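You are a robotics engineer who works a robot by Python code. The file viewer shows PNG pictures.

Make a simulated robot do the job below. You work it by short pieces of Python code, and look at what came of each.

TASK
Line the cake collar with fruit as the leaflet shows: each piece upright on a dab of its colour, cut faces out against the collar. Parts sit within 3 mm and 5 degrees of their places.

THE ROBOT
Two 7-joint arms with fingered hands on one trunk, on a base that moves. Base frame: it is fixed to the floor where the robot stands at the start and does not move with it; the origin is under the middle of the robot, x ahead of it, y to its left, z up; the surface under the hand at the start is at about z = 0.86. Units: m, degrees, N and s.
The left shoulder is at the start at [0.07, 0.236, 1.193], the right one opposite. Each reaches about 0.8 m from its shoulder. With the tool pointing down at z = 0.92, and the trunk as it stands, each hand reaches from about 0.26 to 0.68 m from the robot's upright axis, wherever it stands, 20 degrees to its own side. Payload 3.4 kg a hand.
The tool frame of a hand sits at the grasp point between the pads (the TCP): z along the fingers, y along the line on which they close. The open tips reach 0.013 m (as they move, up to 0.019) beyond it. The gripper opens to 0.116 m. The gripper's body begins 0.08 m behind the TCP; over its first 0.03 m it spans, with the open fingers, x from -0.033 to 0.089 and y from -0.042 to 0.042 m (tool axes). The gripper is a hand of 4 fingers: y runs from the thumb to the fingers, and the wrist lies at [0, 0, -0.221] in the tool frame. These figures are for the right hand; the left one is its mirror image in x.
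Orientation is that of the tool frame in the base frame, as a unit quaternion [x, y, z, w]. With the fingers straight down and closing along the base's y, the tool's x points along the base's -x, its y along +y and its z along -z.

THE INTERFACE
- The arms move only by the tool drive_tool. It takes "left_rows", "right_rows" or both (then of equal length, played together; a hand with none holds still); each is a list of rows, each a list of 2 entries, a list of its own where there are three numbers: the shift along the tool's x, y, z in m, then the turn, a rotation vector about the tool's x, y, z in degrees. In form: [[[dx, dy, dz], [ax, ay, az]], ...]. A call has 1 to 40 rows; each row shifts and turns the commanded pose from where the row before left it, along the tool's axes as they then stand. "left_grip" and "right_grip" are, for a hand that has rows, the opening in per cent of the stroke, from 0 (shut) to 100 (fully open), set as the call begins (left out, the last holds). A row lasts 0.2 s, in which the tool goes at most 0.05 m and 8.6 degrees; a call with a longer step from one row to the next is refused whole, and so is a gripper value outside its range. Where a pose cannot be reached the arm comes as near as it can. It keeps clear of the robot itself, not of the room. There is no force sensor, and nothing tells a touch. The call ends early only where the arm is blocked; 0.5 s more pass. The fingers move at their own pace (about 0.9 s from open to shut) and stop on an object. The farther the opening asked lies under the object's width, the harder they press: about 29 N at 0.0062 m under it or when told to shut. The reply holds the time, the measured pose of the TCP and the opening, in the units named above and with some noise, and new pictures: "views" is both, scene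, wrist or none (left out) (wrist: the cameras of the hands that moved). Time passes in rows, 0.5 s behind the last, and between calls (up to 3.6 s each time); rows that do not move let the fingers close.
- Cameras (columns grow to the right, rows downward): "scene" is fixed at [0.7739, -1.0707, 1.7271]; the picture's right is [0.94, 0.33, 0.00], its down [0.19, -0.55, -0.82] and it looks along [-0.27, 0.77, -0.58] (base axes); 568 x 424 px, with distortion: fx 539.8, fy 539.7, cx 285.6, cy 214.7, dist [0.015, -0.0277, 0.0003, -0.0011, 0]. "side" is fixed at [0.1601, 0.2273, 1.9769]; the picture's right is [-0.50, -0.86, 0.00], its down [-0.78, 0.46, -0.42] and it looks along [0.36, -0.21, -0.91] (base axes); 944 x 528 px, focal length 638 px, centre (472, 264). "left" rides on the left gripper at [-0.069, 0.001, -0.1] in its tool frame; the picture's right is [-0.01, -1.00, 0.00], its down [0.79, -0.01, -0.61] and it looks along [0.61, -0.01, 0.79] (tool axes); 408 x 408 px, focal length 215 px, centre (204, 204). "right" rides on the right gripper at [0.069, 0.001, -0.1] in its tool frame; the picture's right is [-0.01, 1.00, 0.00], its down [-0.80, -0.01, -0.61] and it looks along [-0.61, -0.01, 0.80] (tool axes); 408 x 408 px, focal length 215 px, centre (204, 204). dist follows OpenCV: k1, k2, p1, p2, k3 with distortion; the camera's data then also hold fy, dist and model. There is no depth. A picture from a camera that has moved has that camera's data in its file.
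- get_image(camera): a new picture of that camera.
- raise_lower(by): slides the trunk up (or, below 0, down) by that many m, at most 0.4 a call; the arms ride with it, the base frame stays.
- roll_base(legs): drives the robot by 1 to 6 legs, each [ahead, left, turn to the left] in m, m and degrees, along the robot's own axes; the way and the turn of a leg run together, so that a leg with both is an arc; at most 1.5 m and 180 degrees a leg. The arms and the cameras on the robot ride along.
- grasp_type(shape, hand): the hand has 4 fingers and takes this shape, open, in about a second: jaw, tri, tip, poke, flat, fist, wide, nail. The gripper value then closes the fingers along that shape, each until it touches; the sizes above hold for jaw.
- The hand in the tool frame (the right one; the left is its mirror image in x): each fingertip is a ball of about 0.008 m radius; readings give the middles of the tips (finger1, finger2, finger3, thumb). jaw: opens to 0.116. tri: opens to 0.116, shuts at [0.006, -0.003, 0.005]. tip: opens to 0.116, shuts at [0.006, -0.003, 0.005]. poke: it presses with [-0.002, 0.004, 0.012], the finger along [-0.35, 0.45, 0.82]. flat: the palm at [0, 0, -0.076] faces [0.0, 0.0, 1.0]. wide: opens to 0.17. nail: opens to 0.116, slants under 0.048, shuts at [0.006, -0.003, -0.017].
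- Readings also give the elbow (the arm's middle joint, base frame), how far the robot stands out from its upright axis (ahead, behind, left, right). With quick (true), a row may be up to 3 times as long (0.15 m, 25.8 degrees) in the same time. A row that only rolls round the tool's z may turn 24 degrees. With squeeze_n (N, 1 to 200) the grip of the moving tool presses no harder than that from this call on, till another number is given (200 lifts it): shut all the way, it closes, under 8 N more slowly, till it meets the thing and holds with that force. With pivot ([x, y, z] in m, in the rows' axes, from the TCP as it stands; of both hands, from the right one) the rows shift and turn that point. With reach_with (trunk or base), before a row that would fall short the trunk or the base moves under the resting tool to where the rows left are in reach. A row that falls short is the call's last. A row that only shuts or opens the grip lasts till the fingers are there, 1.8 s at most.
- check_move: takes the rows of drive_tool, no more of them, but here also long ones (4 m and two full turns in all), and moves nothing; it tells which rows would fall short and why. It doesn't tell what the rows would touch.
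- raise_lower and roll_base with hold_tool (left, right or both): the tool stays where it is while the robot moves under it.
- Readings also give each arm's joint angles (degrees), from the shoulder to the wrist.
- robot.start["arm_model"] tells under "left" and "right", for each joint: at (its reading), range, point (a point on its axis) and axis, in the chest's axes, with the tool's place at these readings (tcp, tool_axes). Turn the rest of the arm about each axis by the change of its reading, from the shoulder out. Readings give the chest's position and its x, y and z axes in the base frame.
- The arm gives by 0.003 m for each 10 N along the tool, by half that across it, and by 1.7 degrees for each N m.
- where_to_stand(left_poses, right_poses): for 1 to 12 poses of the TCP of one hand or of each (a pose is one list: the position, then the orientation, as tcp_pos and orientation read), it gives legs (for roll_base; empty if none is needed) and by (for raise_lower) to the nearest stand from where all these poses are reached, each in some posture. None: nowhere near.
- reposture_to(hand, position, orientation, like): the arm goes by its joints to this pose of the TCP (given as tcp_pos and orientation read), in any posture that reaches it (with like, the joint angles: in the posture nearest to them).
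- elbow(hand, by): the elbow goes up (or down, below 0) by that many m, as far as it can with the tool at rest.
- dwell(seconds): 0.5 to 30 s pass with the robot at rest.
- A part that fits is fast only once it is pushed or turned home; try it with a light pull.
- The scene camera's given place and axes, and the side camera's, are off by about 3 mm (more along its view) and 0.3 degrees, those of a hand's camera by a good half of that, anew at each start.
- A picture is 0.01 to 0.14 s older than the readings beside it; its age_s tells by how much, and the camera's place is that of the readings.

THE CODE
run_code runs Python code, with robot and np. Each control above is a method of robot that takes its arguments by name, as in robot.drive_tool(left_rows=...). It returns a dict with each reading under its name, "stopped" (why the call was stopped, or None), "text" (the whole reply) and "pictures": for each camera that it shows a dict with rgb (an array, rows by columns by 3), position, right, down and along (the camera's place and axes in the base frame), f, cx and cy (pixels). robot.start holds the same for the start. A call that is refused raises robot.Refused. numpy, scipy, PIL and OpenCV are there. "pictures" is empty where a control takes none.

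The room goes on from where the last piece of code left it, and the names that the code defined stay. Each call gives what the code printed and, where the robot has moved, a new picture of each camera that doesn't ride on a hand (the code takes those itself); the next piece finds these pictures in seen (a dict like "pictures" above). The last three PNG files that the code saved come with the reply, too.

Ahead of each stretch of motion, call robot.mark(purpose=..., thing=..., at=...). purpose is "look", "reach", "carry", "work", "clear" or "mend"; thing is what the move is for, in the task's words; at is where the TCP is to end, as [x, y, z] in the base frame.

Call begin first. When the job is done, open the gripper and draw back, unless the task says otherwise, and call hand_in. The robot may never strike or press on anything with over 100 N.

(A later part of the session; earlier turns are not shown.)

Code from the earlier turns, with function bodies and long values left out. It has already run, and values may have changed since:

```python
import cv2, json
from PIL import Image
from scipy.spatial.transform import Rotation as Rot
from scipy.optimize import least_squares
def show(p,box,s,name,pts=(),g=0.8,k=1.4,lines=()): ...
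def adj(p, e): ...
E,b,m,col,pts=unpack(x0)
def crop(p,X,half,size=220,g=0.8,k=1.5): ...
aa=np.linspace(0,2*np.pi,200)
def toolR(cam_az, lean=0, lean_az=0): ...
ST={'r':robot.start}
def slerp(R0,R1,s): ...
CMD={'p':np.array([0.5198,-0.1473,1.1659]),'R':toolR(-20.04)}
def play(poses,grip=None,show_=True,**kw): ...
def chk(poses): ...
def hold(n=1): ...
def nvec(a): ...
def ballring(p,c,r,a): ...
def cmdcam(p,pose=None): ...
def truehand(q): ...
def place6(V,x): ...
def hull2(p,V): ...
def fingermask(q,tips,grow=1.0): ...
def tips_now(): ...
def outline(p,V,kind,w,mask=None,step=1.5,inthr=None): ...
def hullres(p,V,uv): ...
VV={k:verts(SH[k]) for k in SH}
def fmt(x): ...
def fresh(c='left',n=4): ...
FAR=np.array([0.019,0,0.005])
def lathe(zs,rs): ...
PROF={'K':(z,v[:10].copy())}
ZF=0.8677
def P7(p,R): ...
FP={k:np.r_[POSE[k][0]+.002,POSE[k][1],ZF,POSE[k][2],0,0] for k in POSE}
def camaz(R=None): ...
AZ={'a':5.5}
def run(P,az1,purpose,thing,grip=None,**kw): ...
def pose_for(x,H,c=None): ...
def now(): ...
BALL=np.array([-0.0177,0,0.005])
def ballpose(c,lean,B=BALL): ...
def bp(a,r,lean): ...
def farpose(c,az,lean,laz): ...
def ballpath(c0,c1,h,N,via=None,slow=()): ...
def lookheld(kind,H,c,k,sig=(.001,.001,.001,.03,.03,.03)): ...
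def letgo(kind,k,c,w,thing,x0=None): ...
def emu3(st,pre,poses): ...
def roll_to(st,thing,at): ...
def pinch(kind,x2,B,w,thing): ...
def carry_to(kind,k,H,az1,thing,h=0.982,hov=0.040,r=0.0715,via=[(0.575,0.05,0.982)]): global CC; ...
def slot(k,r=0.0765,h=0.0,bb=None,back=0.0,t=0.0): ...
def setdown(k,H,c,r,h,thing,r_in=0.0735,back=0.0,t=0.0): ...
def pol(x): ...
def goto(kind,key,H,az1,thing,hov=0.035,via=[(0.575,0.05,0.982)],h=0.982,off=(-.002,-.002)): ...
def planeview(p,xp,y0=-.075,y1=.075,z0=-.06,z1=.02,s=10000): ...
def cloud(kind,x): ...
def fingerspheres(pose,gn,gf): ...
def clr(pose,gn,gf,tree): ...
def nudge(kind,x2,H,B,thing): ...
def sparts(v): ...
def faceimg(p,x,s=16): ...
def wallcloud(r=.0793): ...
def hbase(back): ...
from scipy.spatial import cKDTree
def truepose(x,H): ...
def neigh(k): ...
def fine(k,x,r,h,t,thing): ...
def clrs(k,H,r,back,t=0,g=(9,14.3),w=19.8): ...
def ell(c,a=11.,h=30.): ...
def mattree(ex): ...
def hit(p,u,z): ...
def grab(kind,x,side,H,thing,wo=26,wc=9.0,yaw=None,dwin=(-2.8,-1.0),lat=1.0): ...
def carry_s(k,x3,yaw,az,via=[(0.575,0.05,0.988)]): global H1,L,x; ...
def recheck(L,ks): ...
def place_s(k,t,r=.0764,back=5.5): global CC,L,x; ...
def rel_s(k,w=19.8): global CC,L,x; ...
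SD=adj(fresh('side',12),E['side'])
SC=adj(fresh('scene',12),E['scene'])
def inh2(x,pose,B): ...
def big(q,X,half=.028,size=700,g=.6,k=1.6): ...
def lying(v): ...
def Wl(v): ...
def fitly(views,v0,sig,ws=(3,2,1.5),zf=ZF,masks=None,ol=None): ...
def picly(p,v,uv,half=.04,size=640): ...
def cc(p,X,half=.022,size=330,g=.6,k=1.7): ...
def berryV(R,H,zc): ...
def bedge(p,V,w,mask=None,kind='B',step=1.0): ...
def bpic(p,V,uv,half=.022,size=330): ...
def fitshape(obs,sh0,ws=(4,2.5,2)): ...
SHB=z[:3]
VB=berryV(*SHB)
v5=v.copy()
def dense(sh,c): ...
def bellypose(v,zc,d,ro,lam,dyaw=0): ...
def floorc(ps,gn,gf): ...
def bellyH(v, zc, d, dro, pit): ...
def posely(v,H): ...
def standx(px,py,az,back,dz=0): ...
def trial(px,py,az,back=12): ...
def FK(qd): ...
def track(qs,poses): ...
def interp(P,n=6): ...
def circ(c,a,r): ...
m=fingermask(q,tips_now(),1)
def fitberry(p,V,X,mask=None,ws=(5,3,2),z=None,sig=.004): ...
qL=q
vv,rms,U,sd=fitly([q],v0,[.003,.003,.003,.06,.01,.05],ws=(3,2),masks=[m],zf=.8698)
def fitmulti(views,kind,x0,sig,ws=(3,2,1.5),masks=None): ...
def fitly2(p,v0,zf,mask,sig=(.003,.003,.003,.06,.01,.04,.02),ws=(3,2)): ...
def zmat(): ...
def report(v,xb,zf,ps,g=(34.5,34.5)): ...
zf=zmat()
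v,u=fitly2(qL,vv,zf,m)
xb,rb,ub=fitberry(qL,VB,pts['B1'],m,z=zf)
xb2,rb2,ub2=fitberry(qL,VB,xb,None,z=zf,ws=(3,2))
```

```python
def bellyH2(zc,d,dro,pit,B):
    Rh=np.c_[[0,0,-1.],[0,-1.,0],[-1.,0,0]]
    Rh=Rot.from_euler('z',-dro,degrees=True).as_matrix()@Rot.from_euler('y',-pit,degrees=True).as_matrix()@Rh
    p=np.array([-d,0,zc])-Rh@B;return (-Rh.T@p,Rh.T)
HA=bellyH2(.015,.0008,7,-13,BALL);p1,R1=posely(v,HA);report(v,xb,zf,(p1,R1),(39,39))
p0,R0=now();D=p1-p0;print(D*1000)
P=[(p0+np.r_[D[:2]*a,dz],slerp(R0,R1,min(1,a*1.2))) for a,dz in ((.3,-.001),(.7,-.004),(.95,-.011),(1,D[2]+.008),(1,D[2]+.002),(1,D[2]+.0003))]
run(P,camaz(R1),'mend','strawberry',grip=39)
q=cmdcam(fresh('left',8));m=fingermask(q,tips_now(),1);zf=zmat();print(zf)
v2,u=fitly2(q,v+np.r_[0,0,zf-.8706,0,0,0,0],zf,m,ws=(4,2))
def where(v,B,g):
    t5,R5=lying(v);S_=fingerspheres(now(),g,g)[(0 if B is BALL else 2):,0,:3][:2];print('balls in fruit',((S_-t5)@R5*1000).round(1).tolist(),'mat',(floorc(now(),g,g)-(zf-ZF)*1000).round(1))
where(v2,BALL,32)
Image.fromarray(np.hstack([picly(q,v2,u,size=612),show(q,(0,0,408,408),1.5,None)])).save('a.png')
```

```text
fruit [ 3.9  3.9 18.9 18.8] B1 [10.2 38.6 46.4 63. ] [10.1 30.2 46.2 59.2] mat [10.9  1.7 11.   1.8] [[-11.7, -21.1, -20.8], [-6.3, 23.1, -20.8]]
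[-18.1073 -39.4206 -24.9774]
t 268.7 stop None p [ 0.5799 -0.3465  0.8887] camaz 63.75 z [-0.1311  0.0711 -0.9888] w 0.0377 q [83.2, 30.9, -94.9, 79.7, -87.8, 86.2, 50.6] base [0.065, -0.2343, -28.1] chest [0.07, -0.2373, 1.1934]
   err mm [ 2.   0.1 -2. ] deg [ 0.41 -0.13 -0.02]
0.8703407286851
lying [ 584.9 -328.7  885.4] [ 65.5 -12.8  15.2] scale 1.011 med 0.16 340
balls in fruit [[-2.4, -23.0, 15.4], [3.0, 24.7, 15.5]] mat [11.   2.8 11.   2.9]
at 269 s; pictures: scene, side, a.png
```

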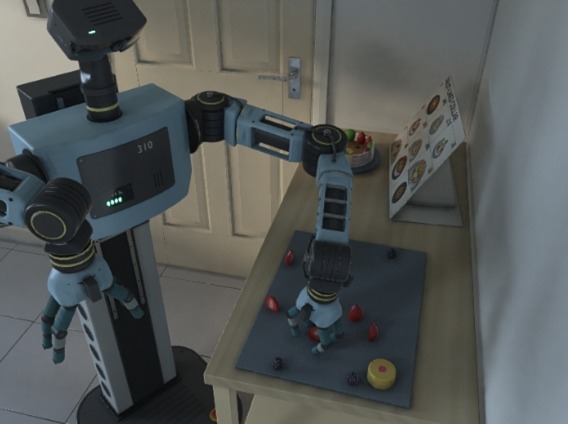

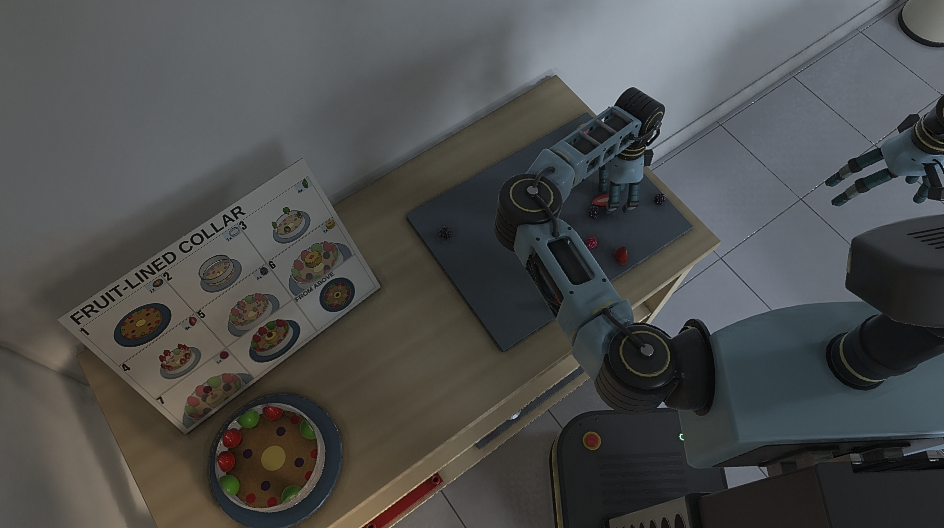

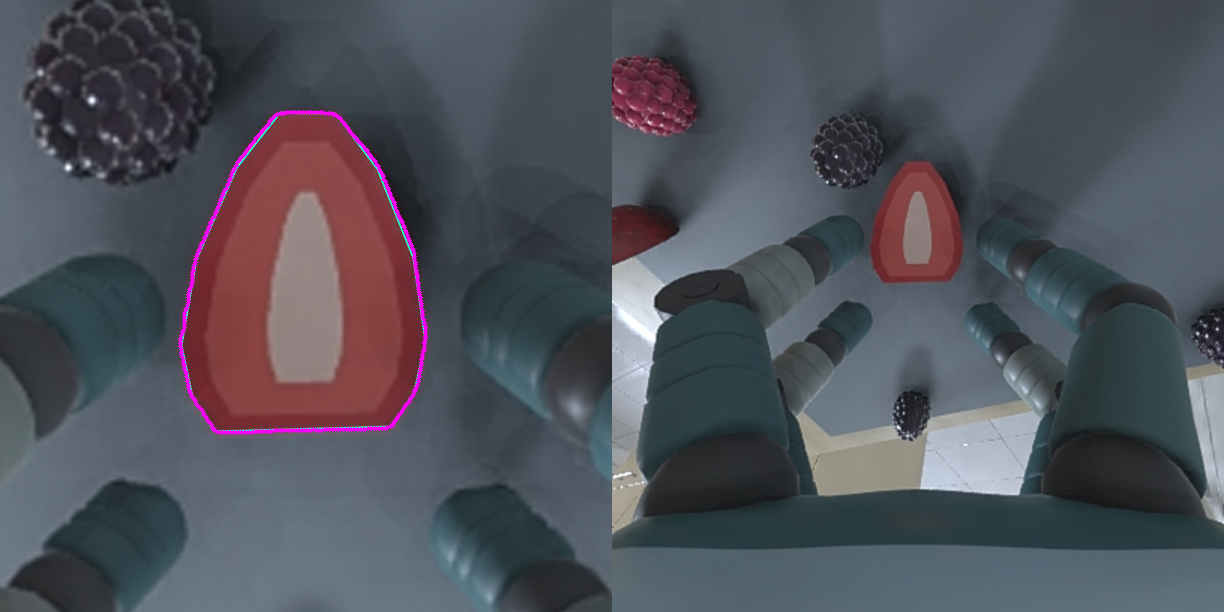

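```python
p0,R0=now();rt=np.array([np.sin(v2[3]),-np.cos(v2[3]),0])
run([(p0+[0,0,-.0013]-rt*.0006,R0),(p0+[0,0,-.0013]-rt*.0006,R0)],AZ['a'],'mend','strawberry',grip=24)
q=cmdcam(fresh('left',8));m=fingermask(q,tips_now(),1);zf=zmat();print(zf,np.array(tips_now())[:,:3]*1000)
v3,u=fitly2(q,v2,zf,m,ws=(4,2),sig=(.003,.003,.003,.06,.05,.1,.005));where(v3,BALL,31)
Image.fromarray(np.hstack([picly(q,v3,u,size=612),show(q,(0,0,408,408),1.5,None)])).save('a.png')
```

```text
t 269.6 stop None p [ 0.5795 -0.3471  0.8875] camaz 63.75 z [-0.1311  0.0711 -0.9888] w 0.0254 q [83.1, 30.8, -95.0, 79.7, -87.9, 86.0, 50.6] base [0.065, -0.2343, -28.1] chest [0.07, -0.2372, 1.1934]
   err mm [ 2.2 -0.7 -1.9] deg [ 0.41 -0.13 -0.02]
0.8702407286851002 [[-19.3  22.2   5.6]
 [ 19.5  18.7   3.8]
 [ 19.1 -18.3   4.4]
 [-17.8 -20.5   5.1]]
lying [ 584.9 -328.9  885.3] [ 65.9 -12.9  16.5] scale 1.014 med 0.20 262
balls in fruit [[-4.2, -22.8, 16.0], [2.1, 23.8, 15.8]] mat [9.7 1.7 9.8 1.8]
at 270 s; pictures: scene, side, a.png
```

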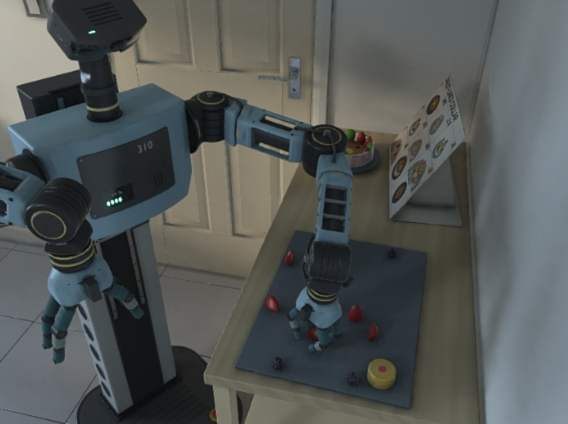

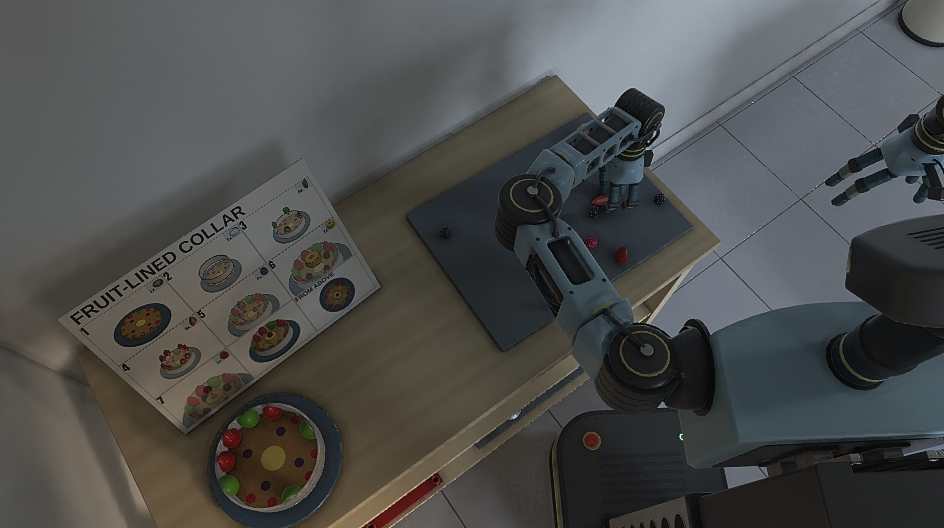

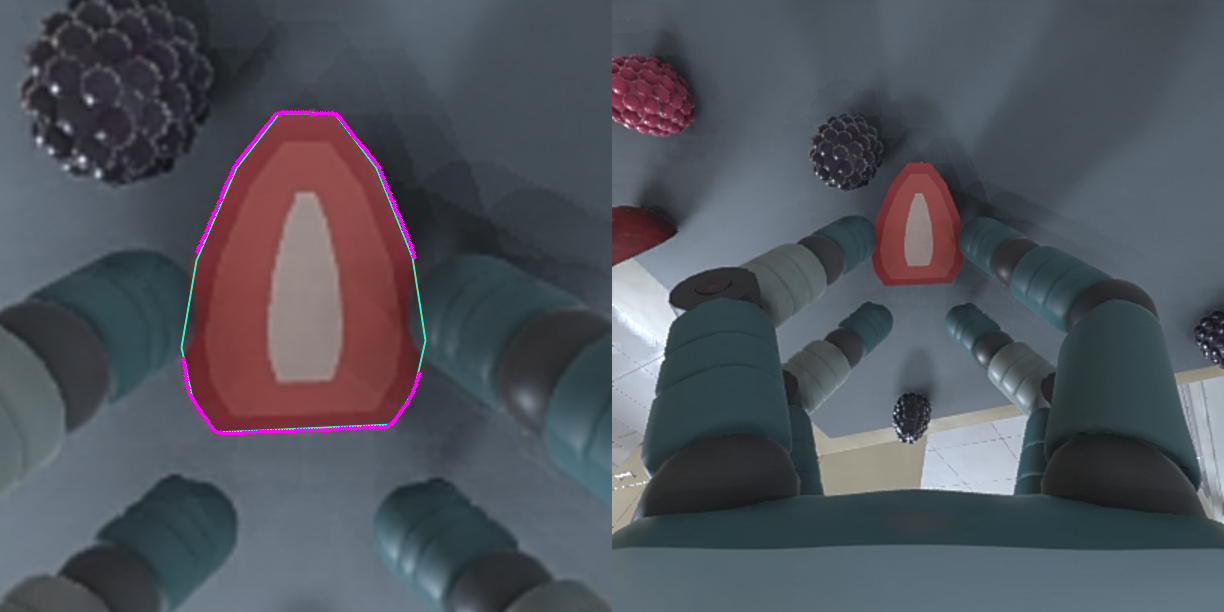

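```python
p0,R0=now();D=rt*.025
run([(p0+[0,0,.003]+D*.05,R0),(p0+[0,0,.004]+D*.5,R0),(p0+[0,0,.003]+D*.95,R0),(p0+[0,0,.0003]+D,R0)],AZ['a'],'mend','strawberry')
robot.mark(purpose='mend',thing='strawberry',at=[float(c) for c in CMD['p']]);play(hold(1),grip=41/1.16)
q=cmdcam(fresh('left',8));m=fingermask(q,tips_now(),1);zf=zmat();print(zf)
v4,u=fitly2(q,v3+np.r_[D,0,0,0,0],zf,m,ws=(6,3,2),sig=(.003,.003,.003,.1,.01,.3,.005));where(v4,BALL,31)
xb,rb,ub=fitberry(q,VB,xb,m,z=zf);print((xb*1000).round(1),rb)
Image.fromarray(np.hstack([picly(q,v4,u,size=612),show(q,(0,0,408,408),1.5,None,lines=[hull2(q,VB+xb)[0]])])).save('a.png')
```

```text
t 270.9 stop None p [ 0.6006 -0.3569  0.8881] camaz 63.82 z [-0.1329  0.07   -0.9887] w 0.0248 q [83.0, 26.8, -94.5, 70.8, -87.3, 86.8, 45.8] base [0.065, -0.2343, -28.1] chest [0.0699, -0.2372, 1.1934]
   err mm [ 0.5 -0.2 -1.6] deg [ 0.36 -0.03  0.05]
t 271.6 stop None p [ 0.6006 -0.357   0.888 ] camaz 63.75 z [-0.1311  0.0711 -0.9888] w 0.0415 q [83.0, 26.9, -94.5, 71.0, -87.4, 86.7, 45.8] base [0.065, -0.2343, -28.1] chest [0.07, -0.2373, 1.1934]
   err mm [ 0.5 -0.3 -1.7] deg [ 0.41 -0.13 -0.02]
0.8700407286851001
lying [ 603.3 -339.3  885. ] [ 64.4 -12.7  46.9] scale 1.008 med 0.15 314
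balls in fruit [[-11.7, -15.5, 17.2], [17.5, 21.2, 18.2]] mat [10.2  2.2 10.3  2.3]
[ 576.5 -296.8  870. ] 0.9280137553267025
at 272 s; pictures: scene, side, a.png
```

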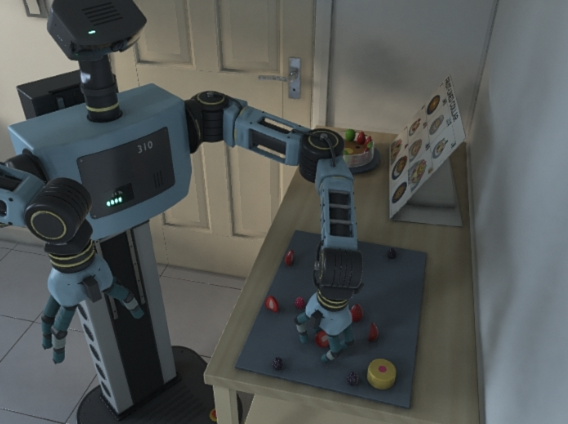

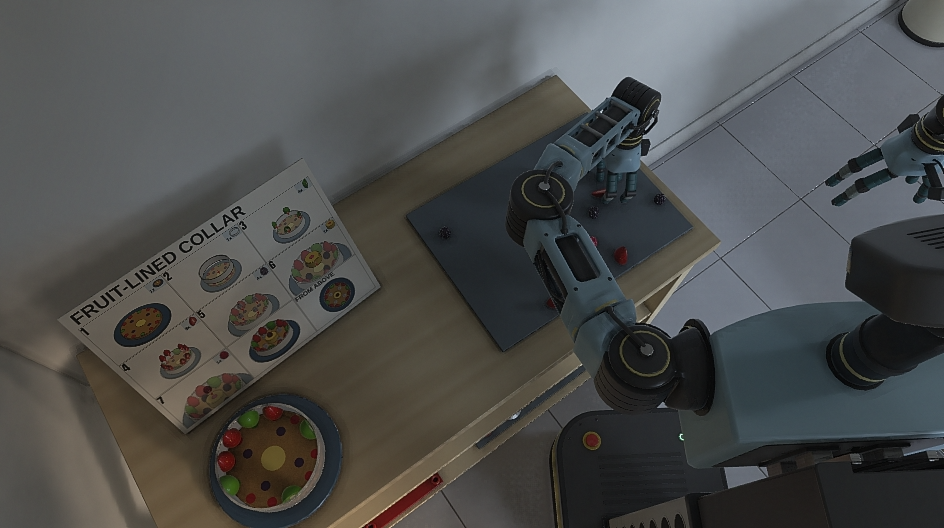

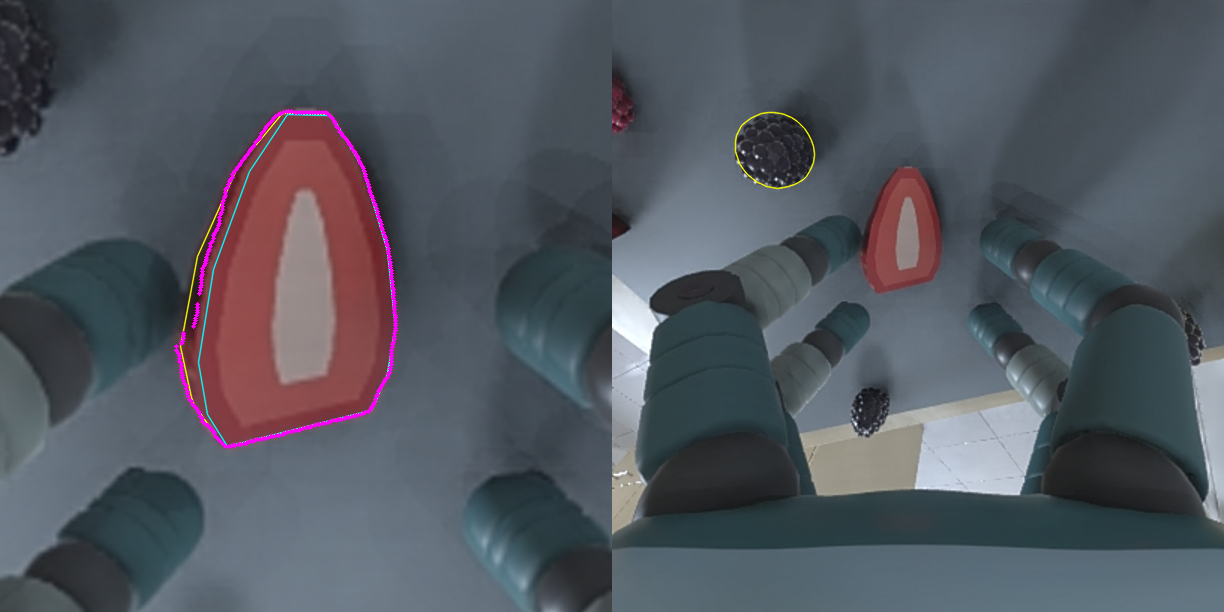

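```python
q=cmdcam(fresh('left',8));m=fingermask(q,tips_now(),1)
v4,u=fitly2(q,v4,zf,m,ws=(3,2),sig=(.003,.003,.003,.1,.01,.3,.005));where(v4,BALL,41)
t5,R5=lying(v4);T5=cKDTree(cloud('S',np.zeros(6))@R5.T+t5);print(clr(now(),41,41,T5))
SD=adj(fresh('side',12),E['side']);SC=adj(fresh('scene',12),E['scene'])
ims=[]
for p in (SD,SC):
    im,tf=crop(p,v4[:3],.05,612,.6,1.6)
    for S_ in fingerspheres(now(),41,41)[:,0]:
        cv2.polylines(im,[np.int32(tf(ballring(p,S_[:3],.008,aa[::4])))],True,(255,255,0),1,cv2.LINE_AA)
    cv2.polylines(im,[np.int32(tf(hull2(p,Wl(v4[:6]))[0]))],True,(0,255,255),1,cv2.LINE_AA);ims.append(im)
Image.fromarray(np.vstack([np.hstack([picly(q,v4,u,size=612),show(q,(0,0,408,408),1.5,None)]),np.hstack(ims)])).save('a.png')
```

```text
lying [ 603.3 -339.4  885. ] [ 64.4 -12.7  46.9] scale 1.008 med 0.15 314
balls in fruit [[-14.9, -19.5, 17.1], [20.6, 25.1, 18.3]] mat [10.9  1.5 11.   1.5]
[ 1.3 15.2 14.8 21.7]
at 272 s; pictures: a.png
```

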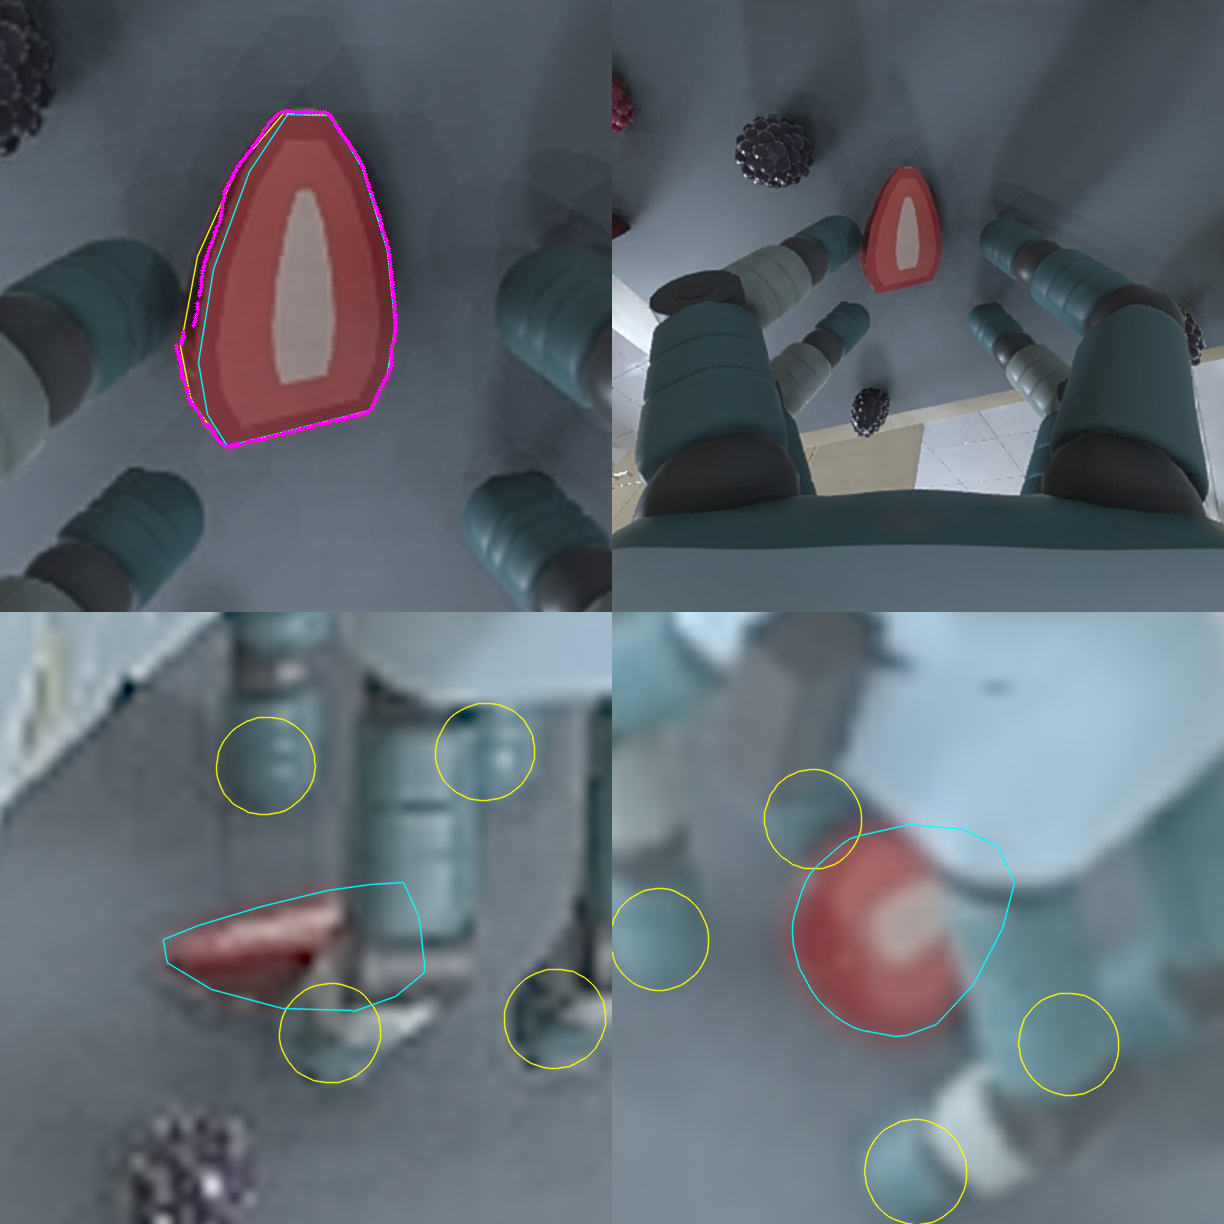

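```python
p0,R0=now()
run([(p0-rt*s,R0) for s in (.002,.0045,.007,.009)],AZ['a'],'mend','strawberry')
q=cmdcam(fresh('left',8));m=fingermask(q,tips_now(),1);zf=zmat()
res=[]
for ro,sh in ((47,0),(15,-.008),(-15,-.016)):
    v0=v4.copy();v0[5]=np.radians(ro);v0[:3]+=rt*sh
    try: res.append(fitly2(q,v0,zf,m,ws=(5,3,2),sig=(.003,.003,.003,.1,.01,.2,.005)))
    except Exception as e: print(e)
v6,u=max(res,key=lambda r:len(r[1]));where(v6,BALL,41)
Image.fromarray(np.hstack([picly(q,v6,u,size=612),show(q,(0,0,408,408),1.5,None)])).save('a.png')
```

```text
t 272.7 stop None p [ 0.5941 -0.3527  0.8886] camaz 63.76 z [-0.1301  0.0694 -0.9891] w 0.0416 q [83.0, 28.4, -94.6, 74.1, -87.6, 86.5, 47.6] base [0.065, -0.2343, -28.1] chest [0.07, -0.2372, 1.1934]
   err mm [ 2.2  0.3 -1.1] deg [ 0.31 -0.19 -0.01]
lying [ 595.5 -335.5  884.6] [ 58.  -13.1  17.8] scale 1.019 med 0.19 296
lying [ 595.5 -335.5  884.6] [ 58.1 -13.1  17.4] scale 1.019 med 0.20 310
lying [ 592.8 -334.5  884.5] [ 67.  -12.9  -2.8] scale 1.012 med 0.09 112
balls in fruit [[-3.7, -24.4, 14.1], [6.5, 31.2, 21.4]] mat [11.5  2.1 11.6  2.1]
at 273 s; pictures: scene, side, a.png
```

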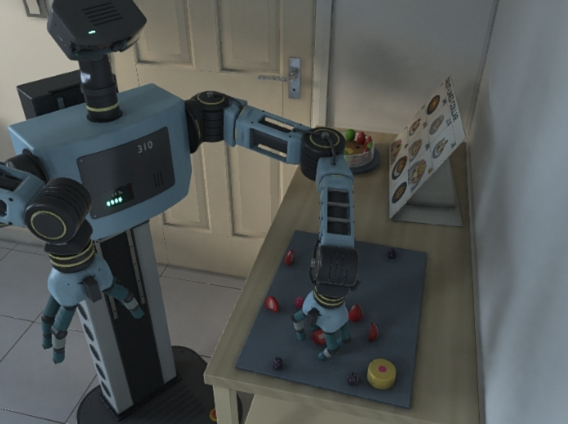

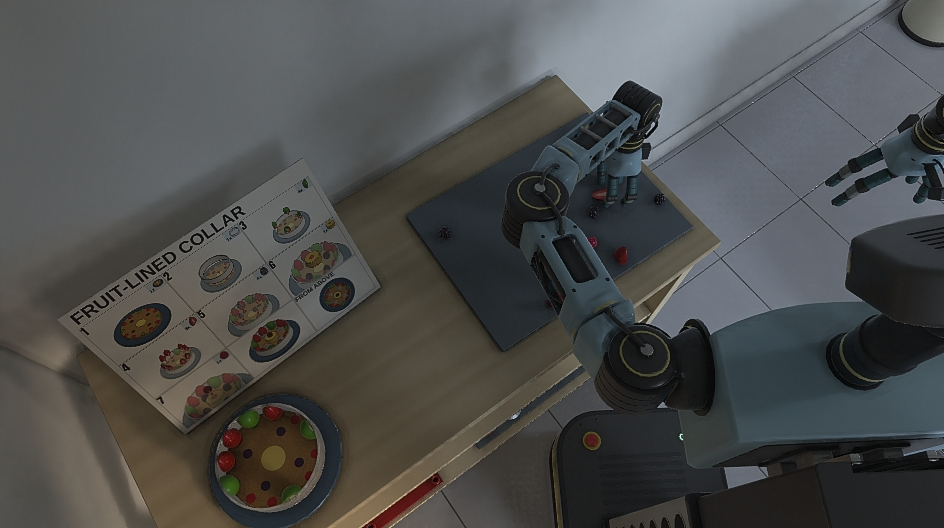

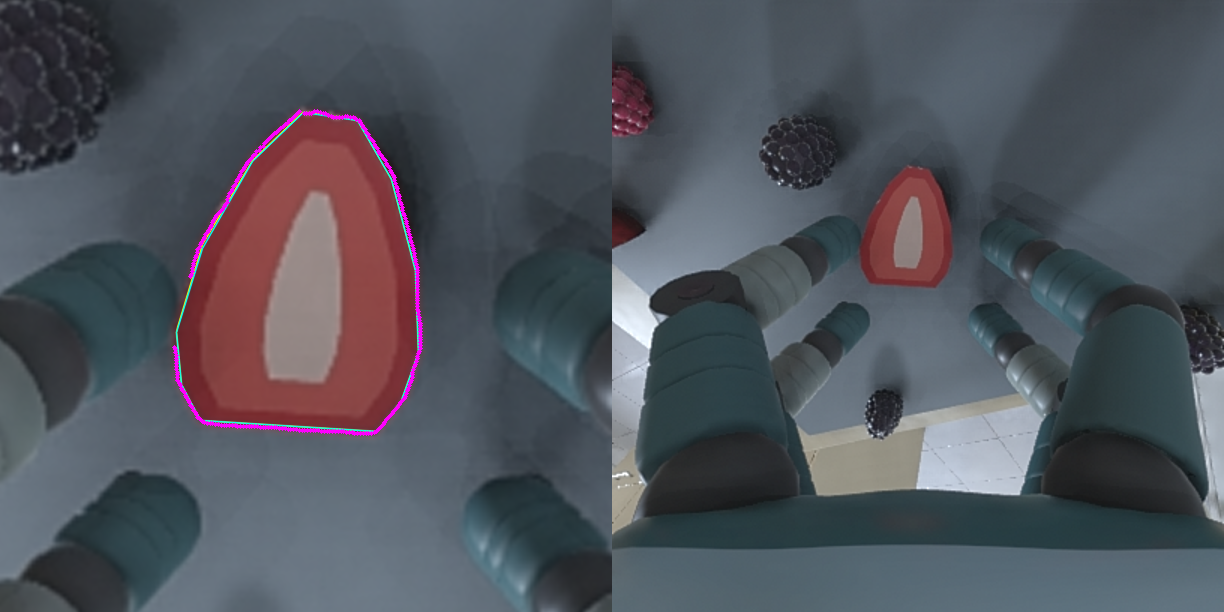

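```python
xb,rb,ub=fitberry(q,VB,xb,m,z=zf);print((xb*1000).round(1),rb)
PH6=np.linspace(-np.pi/2,np.pi/2,7)
def facetcloud():
    z,r=PROF['S'];zz=np.arange(0,40.01,.4);rr=np.interp(zz,z,r)*1.012;o=[]
    for zi,ri in zip(zz,rr):
        Pv=np.c_[-ri*np.cos(PH6),ri*np.sin(PH6)];Pv=np.r_[Pv,Pv[:1]]
        for A_,B_ in zip(Pv[:-1],Pv[1:]):
            n=max(2,int(np.linalg.norm(B_-A_)/.3));o.append(np.c_[np.linspace(A_,B_,n),np.full(n,zi)])
    return np.concatenate(o)*1e-3
FC=facetcloud();TF=cKDTree(FC)
def contacts(tR,ps,B,sink=1.8):
    t5,R5=tR;c=R5.T@(ps[0]+ps[1]@B-t5);yv=R5.T@ps[1][:,1];out=[]
    for sg in (1,-1):
        for y in np.arange(.035,.005,-.0001):
            d,i=TF.query(c+sg*y*yv)
            if d<.008-sink*1e-3: break
        cb=c+sg*y*yv;out.append((FC[i],(cb-FC[i])/d,y))
    ln=out[0][0]-out[1][0];ln/=np.linalg.norm(ln)
    return 'dev %.0f %.0f  y %.1f %.1f'%(np.degrees(np.arccos(out[0][1]@ln)),np.degrees(np.arccos(-out[1][1]@ln)),out[0][2]*1000,out[1][2]*1000)
def levelpose(v,zc,h,ro,lat,zf,lam=0):
    t,R=lying(v);c=t+R@[0,0,zc];az=np.degrees(v[3]);ax=nvec(v[3]);c=c+lat*np.array([ax[1],-ax[0],0]);c[2]=zf+h
    Rh=Rot.from_rotvec(ax*np.radians(ro)).as_matrix()@toolR(az,lam,az);return c-Rh@FAR,Rh
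for zc in (.021,.023):
  for ro in (0,4):
    for h in (.009,.0105,.012,.0135):
        ps=levelpose(v6,zc,h,ro,0,zf);print(zc,ro,h,contacts(lying(v6),ps,FAR),'B1',clr(ps,33,33,cKDTree(dense(SHB,xb)+[0,0,zf-ZF])),'mat',(floorc(ps,33,33)-(zf-ZF)*1000).round(1))
```

```text
[ 576.1 -297.   869.4] 1.099696991600993
0.021 0 0.009 dev 25 14  y 19.9 19.8 B1 [ 1.8 45.6  2.1 45.7] mat [0.4 0.4 0.4 0.4]
0.021 0 0.0105 dev 16 13  y 20.3 19.9 B1 [ 2.1 45.6  2.5 45.7] mat [1.9 1.9 1.9 1.9]
0.021 0 0.012 dev 11 27  y 20.3 19.6 B1 [ 2.4 45.6  2.8 45.7] mat [3.4 3.4 3.4 3.4]
0.021 0 0.0135 dev 13 43  y 20.3 18.9 B1 [ 2.8 45.6  3.2 45.7] mat [4.9 4.9 4.9 4.9]
0.021 4 0.009 dev 17 21  y 20.3 19.5 B1 [ 2.4 45.7  2.8 45.8] mat [ 2.4 -1.5  2.4 -1.5]
0.021 4 0.0105 dev 11 12  y 20.4 19.9 B1 [ 2.8 45.6  3.1 45.7] mat [ 3.9 -0.   3.9 -0. ]
0.021 4 0.012 dev 13 19  y 20.4 20.0 B1 [ 3.1 45.5  3.5 45.6] mat [5.4 1.5 5.4 1.5]
0.021 4 0.0135 dev 15 33  y 20.4 19.6 B1 [ 3.5 45.5  3.8 45.6] mat [6.9 3.  6.9 3. ]
0.023 0 0.009 dev 22 12  y 19.6 19.5 B1 [ 3.5 46.2  0.4 45.2] mat [0.4 0.4 0.4 0.4]
0.023 0 0.0105 dev 13 17  y 19.9 19.5 B1 [ 3.8 46.2  0.7 45.2] mat [1.9 1.9 1.9 1.9]
0.023 0 0.012 dev 14 29  y 19.9 19.1 B1 [ 4.2 46.1  1.1 45.1] mat [3.4 3.4 3.4 3.4]
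0.023 0 0.0135 dev 16 47  y 19.9 18.3 B1 [ 4.5 46.2  1.5 45.2] mat [4.9 4.9 4.9 4.9]
0.023 4 0.009 dev 15 21  y 19.9 19.2 B1 [ 4.2 46.2  1.1 45.2] mat [ 2.4 -1.5  2.4 -1.5]
0.023 4 0.0105 dev 15 10  y 19.9 19.5 B1 [ 4.5 46.2  1.5 45.2] mat [ 3.9 -0.   3.9 -0. ]
0.023 4 0.012 dev 13 22  y 19.9 19.5 B1 [ 4.8 46.1  1.8 45.1] mat [5.4 1.5 5.4 1.5]
0.023 4 0.0135 dev 15 36  y 20.0 19.1 B1 [ 5.1 46.1  2.2 45.1] mat [6.9 3.  6.9 3. ]
at 273 s; pictures: none, as the robot has not moved
```

```python
p1,R1=levelpose(v6,.0215,.0105,2,0.0005,zf,lam=2)
p0,R0=now();D=p1-p0;print(D*1000)
P=[(p0+np.r_[D[:2]*a,dz],slerp(R0,R1,s)) for a,dz,s in ((0,.009,0),(.12,.019,.15),(.5,.023,.55),(.9,.021,.95),(1,D[2]+.014,1),(1,D[2]+.006,1),(1,D[2]+.002,1))]
TBz=cKDTree(dense(SHB,xb)+[0,0,zf-ZF]);t5,R5=lying(v6);T5=cKDTree(FC@R5.T+t5)
for ps in interp([(p0,R0)]+P,2): print(clr(ps,35,35,TBz).min(),clr(ps,35,35,T5).min(),end=' | ')
```

```text
[16.6071 37.1267 -5.4688]
12.1 -1.2 | 13.7 1.5 | 14.0 6.2 | 15.0 11.2 | 10.7 13.0 | 8.6 12.7 | 7.4 11.3 | 10.1 11.6 | 7.7 7.3 | 6.0 4.5 | 4.7 3.2 | 3.5 3.1 | 3.0 3.1 | 2.5 3.1 |
at 273 s; pictures: none, as the robot has not moved
```

```python
run(P[:4],camaz(R1),'mend','strawberry',show_=False)
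run(P[4:],camaz(R1),'mend','strawberry',grip=34)
q=cmdcam(fresh('left',8));m=fingermask(q,tips_now(),1);zf=zmat();print(zf)
v0=v6.copy();v0[2]+=zf-.8694
v7,u=fitly2(q,v0,zf,m,ws=(4,2),sig=(.003,.003,.003,.1,.01,.1,.005));where(v7,FAR,30);print(contacts(lying(v7),now(),FAR))
Image.fromarray(np.hstack([picly(q,v7,u,size=612),show(q,(0,0,408,408),1.5,None)])).save('a.png')
```

```text
t 275.2 stop None p [ 0.609  -0.3162  0.8843] camaz 58.09 z [-0.0488 -0.011  -0.9987] w 0.0325 q [82.6, 39.8, -94.5, 86.0, -92.4, 80.5, 42.4] base [0.065, -0.2343, -28.1] chest [0.07, -0.2369, 1.1934]
   err mm [ 0.5 -0.3 -2. ] deg [ 0.    0.04 -0.07]
0.8702719523101804
lying [ 596.7 -334.3  885.2] [ 57.  -12.5  16.1] scale 1.004 med 0.12 258
balls in fruit [[-8.1, -21.5, 19.8], [3.3, 23.0, 21.0]] mat [2.7 0.9 4.  2.2]
dev 16 16  y 20.7 20.2
at 275 s; pictures: scene, side, a.png
```

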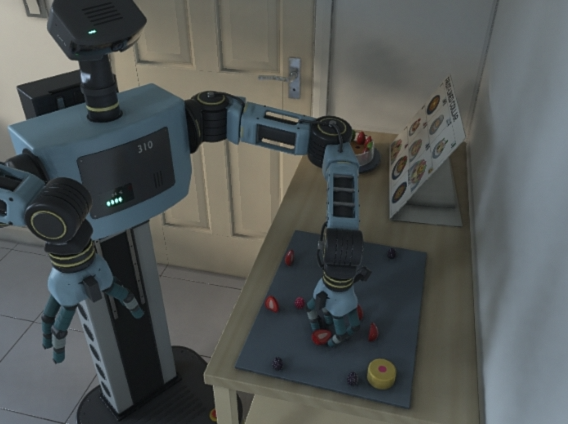

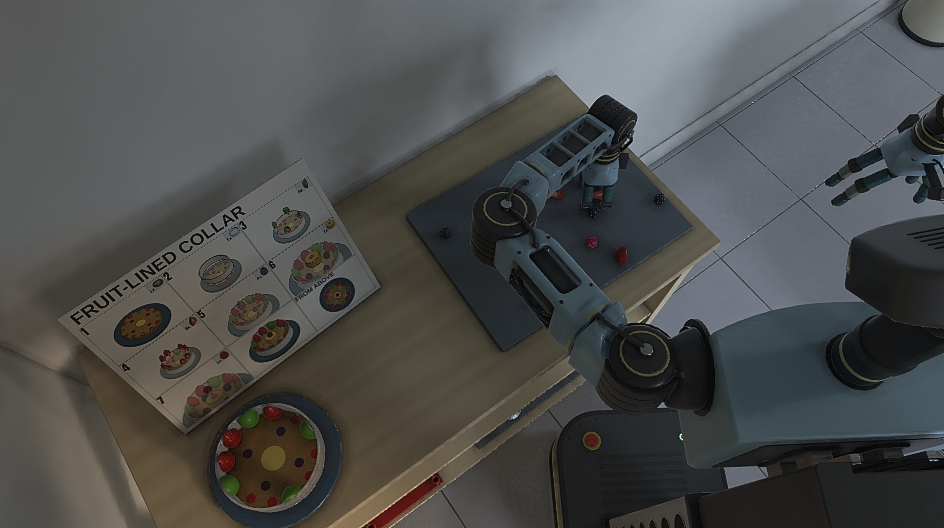

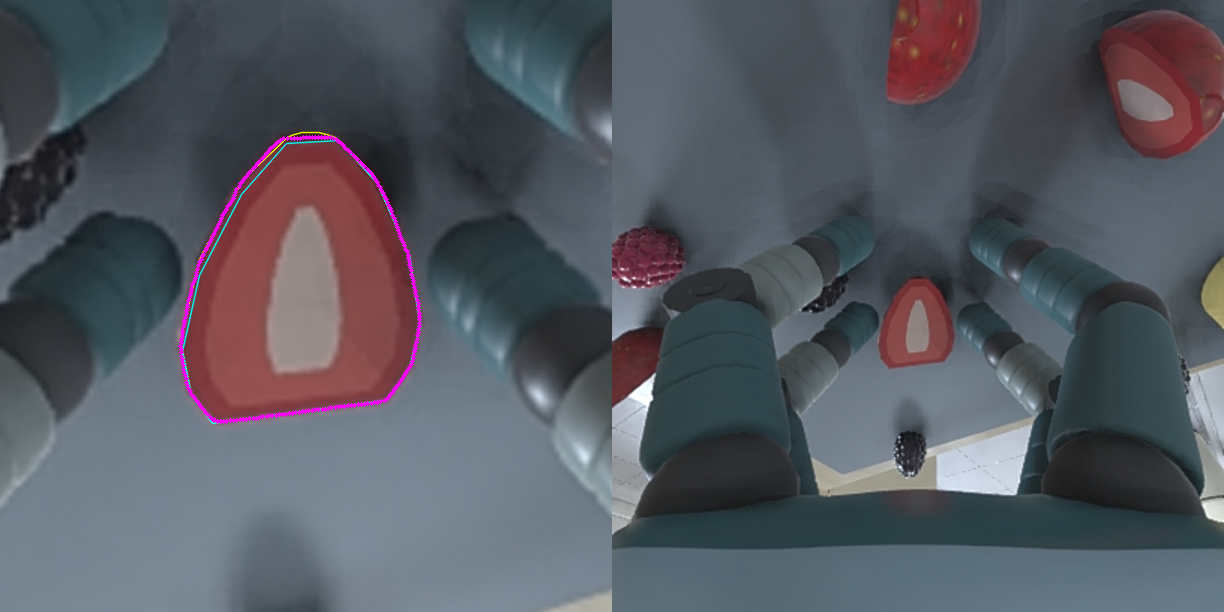

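```python
p0,R0=now();pn=p0+[0,0,-.0017]+nvec(v7[3])*.001
run([(pn,R0),(pn,R0)],AZ['a'],'mend','strawberry',grip=18)
q=cmdcam(fresh('left',8));m=fingermask(q,tips_now(),1);zf=zmat();print(zf,np.array(tips_now())[:,:3]*1000)
v8,u=fitly2(q,v7,zf,m,ws=(4,2),sig=(.003,.003,.003,.1,.05,.2,.005));where(v8,FAR,26);print(contacts(lying(v8),now(),FAR))
Image.fromarray(np.hstack([picly(q,v8,u,size=612),show(q,(0,0,408,408),1.5,None)])).save('a.png')
```

```text
t 276.1 stop None p [ 0.6099 -0.3151  0.8832] camaz 58.09 z [-0.0488 -0.011  -0.9987] w 0.022 q [82.4, 39.8, -94.6, 85.7, -92.4, 80.2, 42.1] base [0.065, -0.2343, -28.1] chest [0.07, -0.237, 1.1934]
   err mm [ 0.8 -0.1 -1.4] deg [ 0.    0.04 -0.07]
0.8696719523101804 [[-19.2  17.4   4.3]
 [ 18.3  21.6   4.4]
 [ 18.9 -19.4   5. ]
 [-18.  -15.7   4.8]]
lying [ 596.7 -334.6  884.7] [ 56.5 -12.9  16.9] scale 1.011 med 0.15 191
balls in fruit [[-8.9, -19.3, 21.2], [2.2, 21.1, 22.7]] mat [ 1.6 -0.2  2.8  1.1]
dev 14 12  y 20.3 20.0
at 276 s; pictures: scene, side, a.png
```

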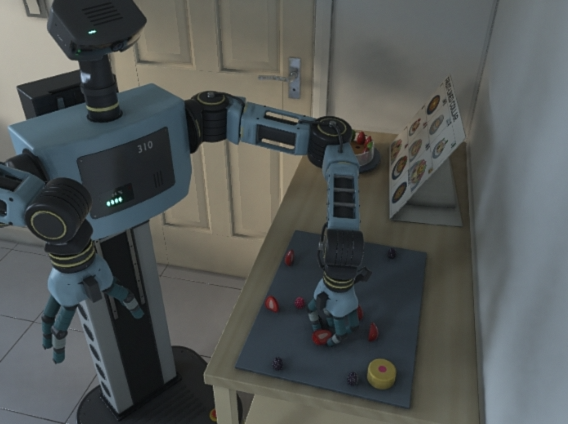

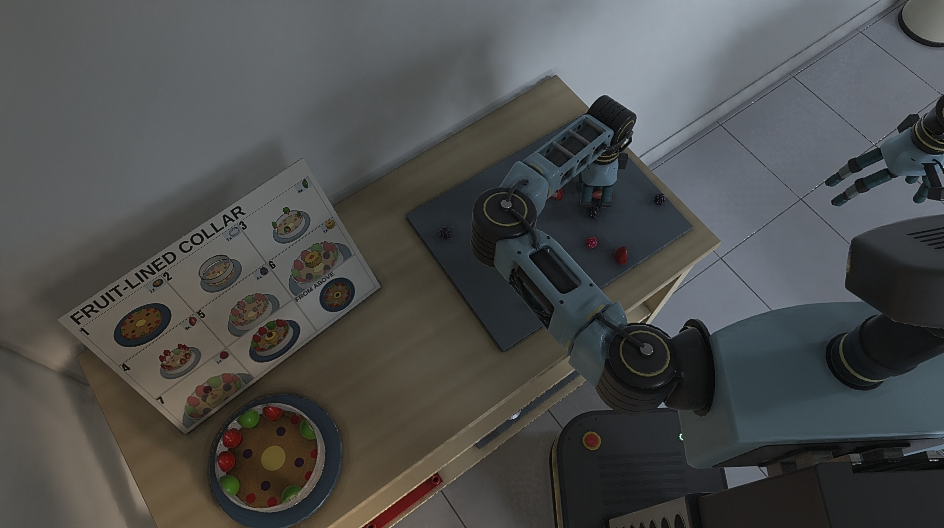

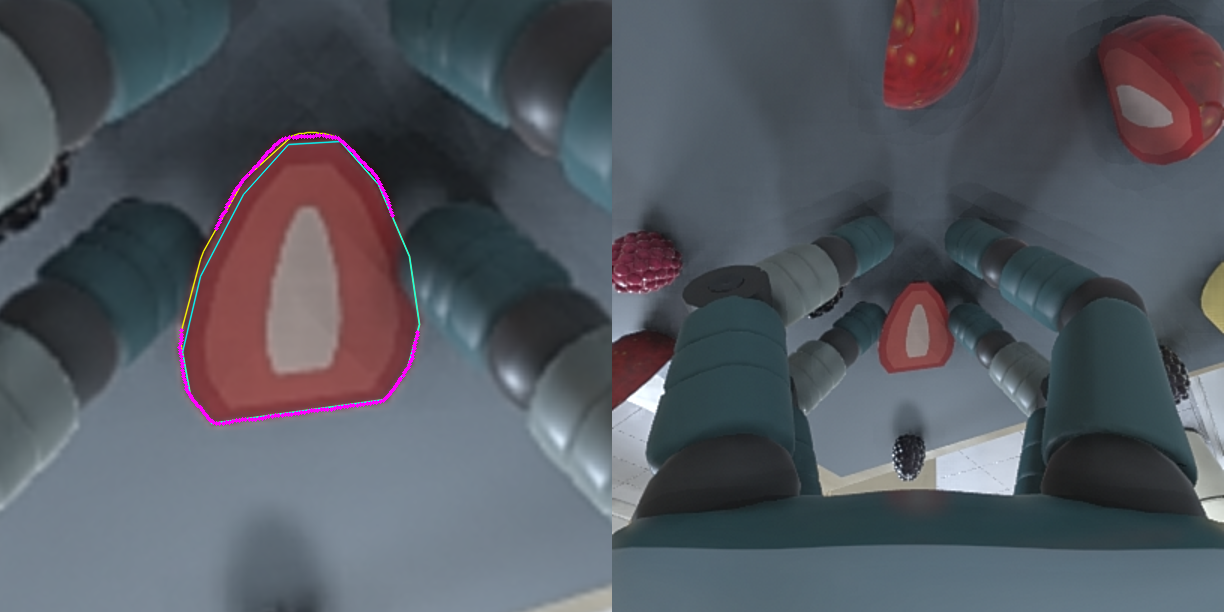

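```python
def Hof(v): t5,R5=lying(v);return (CMD['R'].T@(t5-CMD['p']),CMD['R'].T@R5)
HB=Hof(v8);p0,R0=now()
run([(p0+[0,0,.004],R0),(p0+[0,0,.009],R0)],AZ['a'],'mend','strawberry')
q=cmdcam(fresh('left',8));m=fingermask(q,tips_now(),1)
def fitH(q,H,m,sig=(.002,.002,.001,.1,.1,.1),ws=(4,2),ol=None):
    t,R=truehand(q);sig=np.array(sig);z=np.zeros(6);c=np.array([-.003,0,.022])
    def Hz(z):
        Rr=H[1]@Rot.from_rotvec(z[3:]*sig[3:]).as_matrix();return (H[0]+H[1]@c-Rr@c+z[:3]*sig[:3],Rr)
    W=lambda z:((VV['S']*1.011)@Hz(z)[1].T+Hz(z)[0])@R.T+t
    rob=lambda r:np.sign(r)*np.sqrt(np.log1p(r*r))
    for w in ws:
        u=outline(q,W(z),'S',w,m,step=.7) if ol is None else ol(q,W(z),w,m)
        z=least_squares(lambda z:np.r_[rob(hullres(q,W(z),u)/.5)*.5,z],z).x
    print('in-hand change mm',(z[:3]*sig[:3]*1000).round(1),'deg',np.degrees(z[3:]*sig[3:]).round(1),'med %.2f'%np.median(abs(hullres(q,W(z),u))),len(u))
    im,tf=crop(q,W(z).mean(0),.04,612);cv2.polylines(im,[np.int32(tf(hull2(q,W(z))[0]))],True,(255,255,0),1,cv2.LINE_AA)
    for q_ in tf(u): cv2.circle(im,(int(q_[0]),int(q_[1])),1,(255,0,255),-1)
    Image.fromarray(np.hstack([im,show(q,(0,0,408,408),1.5,None)])).save('a.png');return Hz(z)
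HB2=fitH(q,HB,m);print(np.array(tips_now())[:,1]*1000)
for px,py,az in ((.62,-.11,120),(.62,-.11,110),(.61,-.10,100),(.64,-.13,125),(.64,-.13,135),(.62,-.12,90)):
    p1,R1=pose_for(standx(px,py,az,14),HB2);pg,Rg=now();mid=slerp(Rg,R1,.5)
    P=[(pg+[0,0,.07],Rg),((pg+p1)/2+[0,0,.09],mid),(p1+[0,0,.07],R1),(p1,R1)]
    print(px,py,az,R1[:,2].round(2),R1[:,1].round(2),'wrist',(p1-.221*R1[:,2]).round(3),chk(P)[:150])
```

```text
t 276.9 stop None p [ 0.6112 -0.3152  0.8935] camaz 58.09 z [-0.048  -0.0083 -0.9988] w 0.0223 q [83.9, 40.0, -95.4, 86.2, -91.4, 80.5, 42.3] base [0.065, -0.2343, -28.1] chest [0.0707, -0.2369, 1.1942]
   err mm [ 2.1 -0.2 -0.1] deg [ 0.16 -0.01 -0.08]
in-hand change mm [0.9 0.  0.5] deg [ 0.4  0.3 -0.2] med 0.11 192
[ 16.2  21.6 -19.8 -15.7]
0.62 -0.11 120 [ 0.27 -0.96 -0.06] [ 0.96  0.27 -0.09] wrist [0.565 0.1   0.923] every row is in reach
0.62 -0.11 110 [ 0.09 -0.99 -0.06] [ 0.99  0.1  -0.09] wrist [0.603 0.106 0.923] every row is in reach
0.61 -0.1 100 [-0.08 -1.   -0.06] [ 0.99 -0.07 -0.09] wrist [0.63  0.116 0.923] left hand would fall short: row 3, 4 (row 3: joint 5 at its end (1 is at the shoulder); short by 0.003 m and 3.0 degrees; another posture of the arm r
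0.64 -0.13 125 [ 0.35 -0.94 -0.06] [ 0.93  0.35 -0.09] wrist [0.567 0.074 0.923] every row is in reach
0.64 -0.13 135 [ 0.51 -0.86 -0.06] [ 0.86  0.51 -0.09] wrist [0.533 0.058 0.923] every row is in reach
0.62 -0.12 90 [-0.25 -0.97 -0.06] [ 0.96 -0.25 -0.09] wrist [0.678 0.089 0.923] left hand would fall short: row 3, 4 (row 3: joint 3, 7 at its end (1 is at the shoulder); short by 0.037 m and 32.0 degrees; another posture of the a
at 277 s; pictures: scene, side, a.png
```

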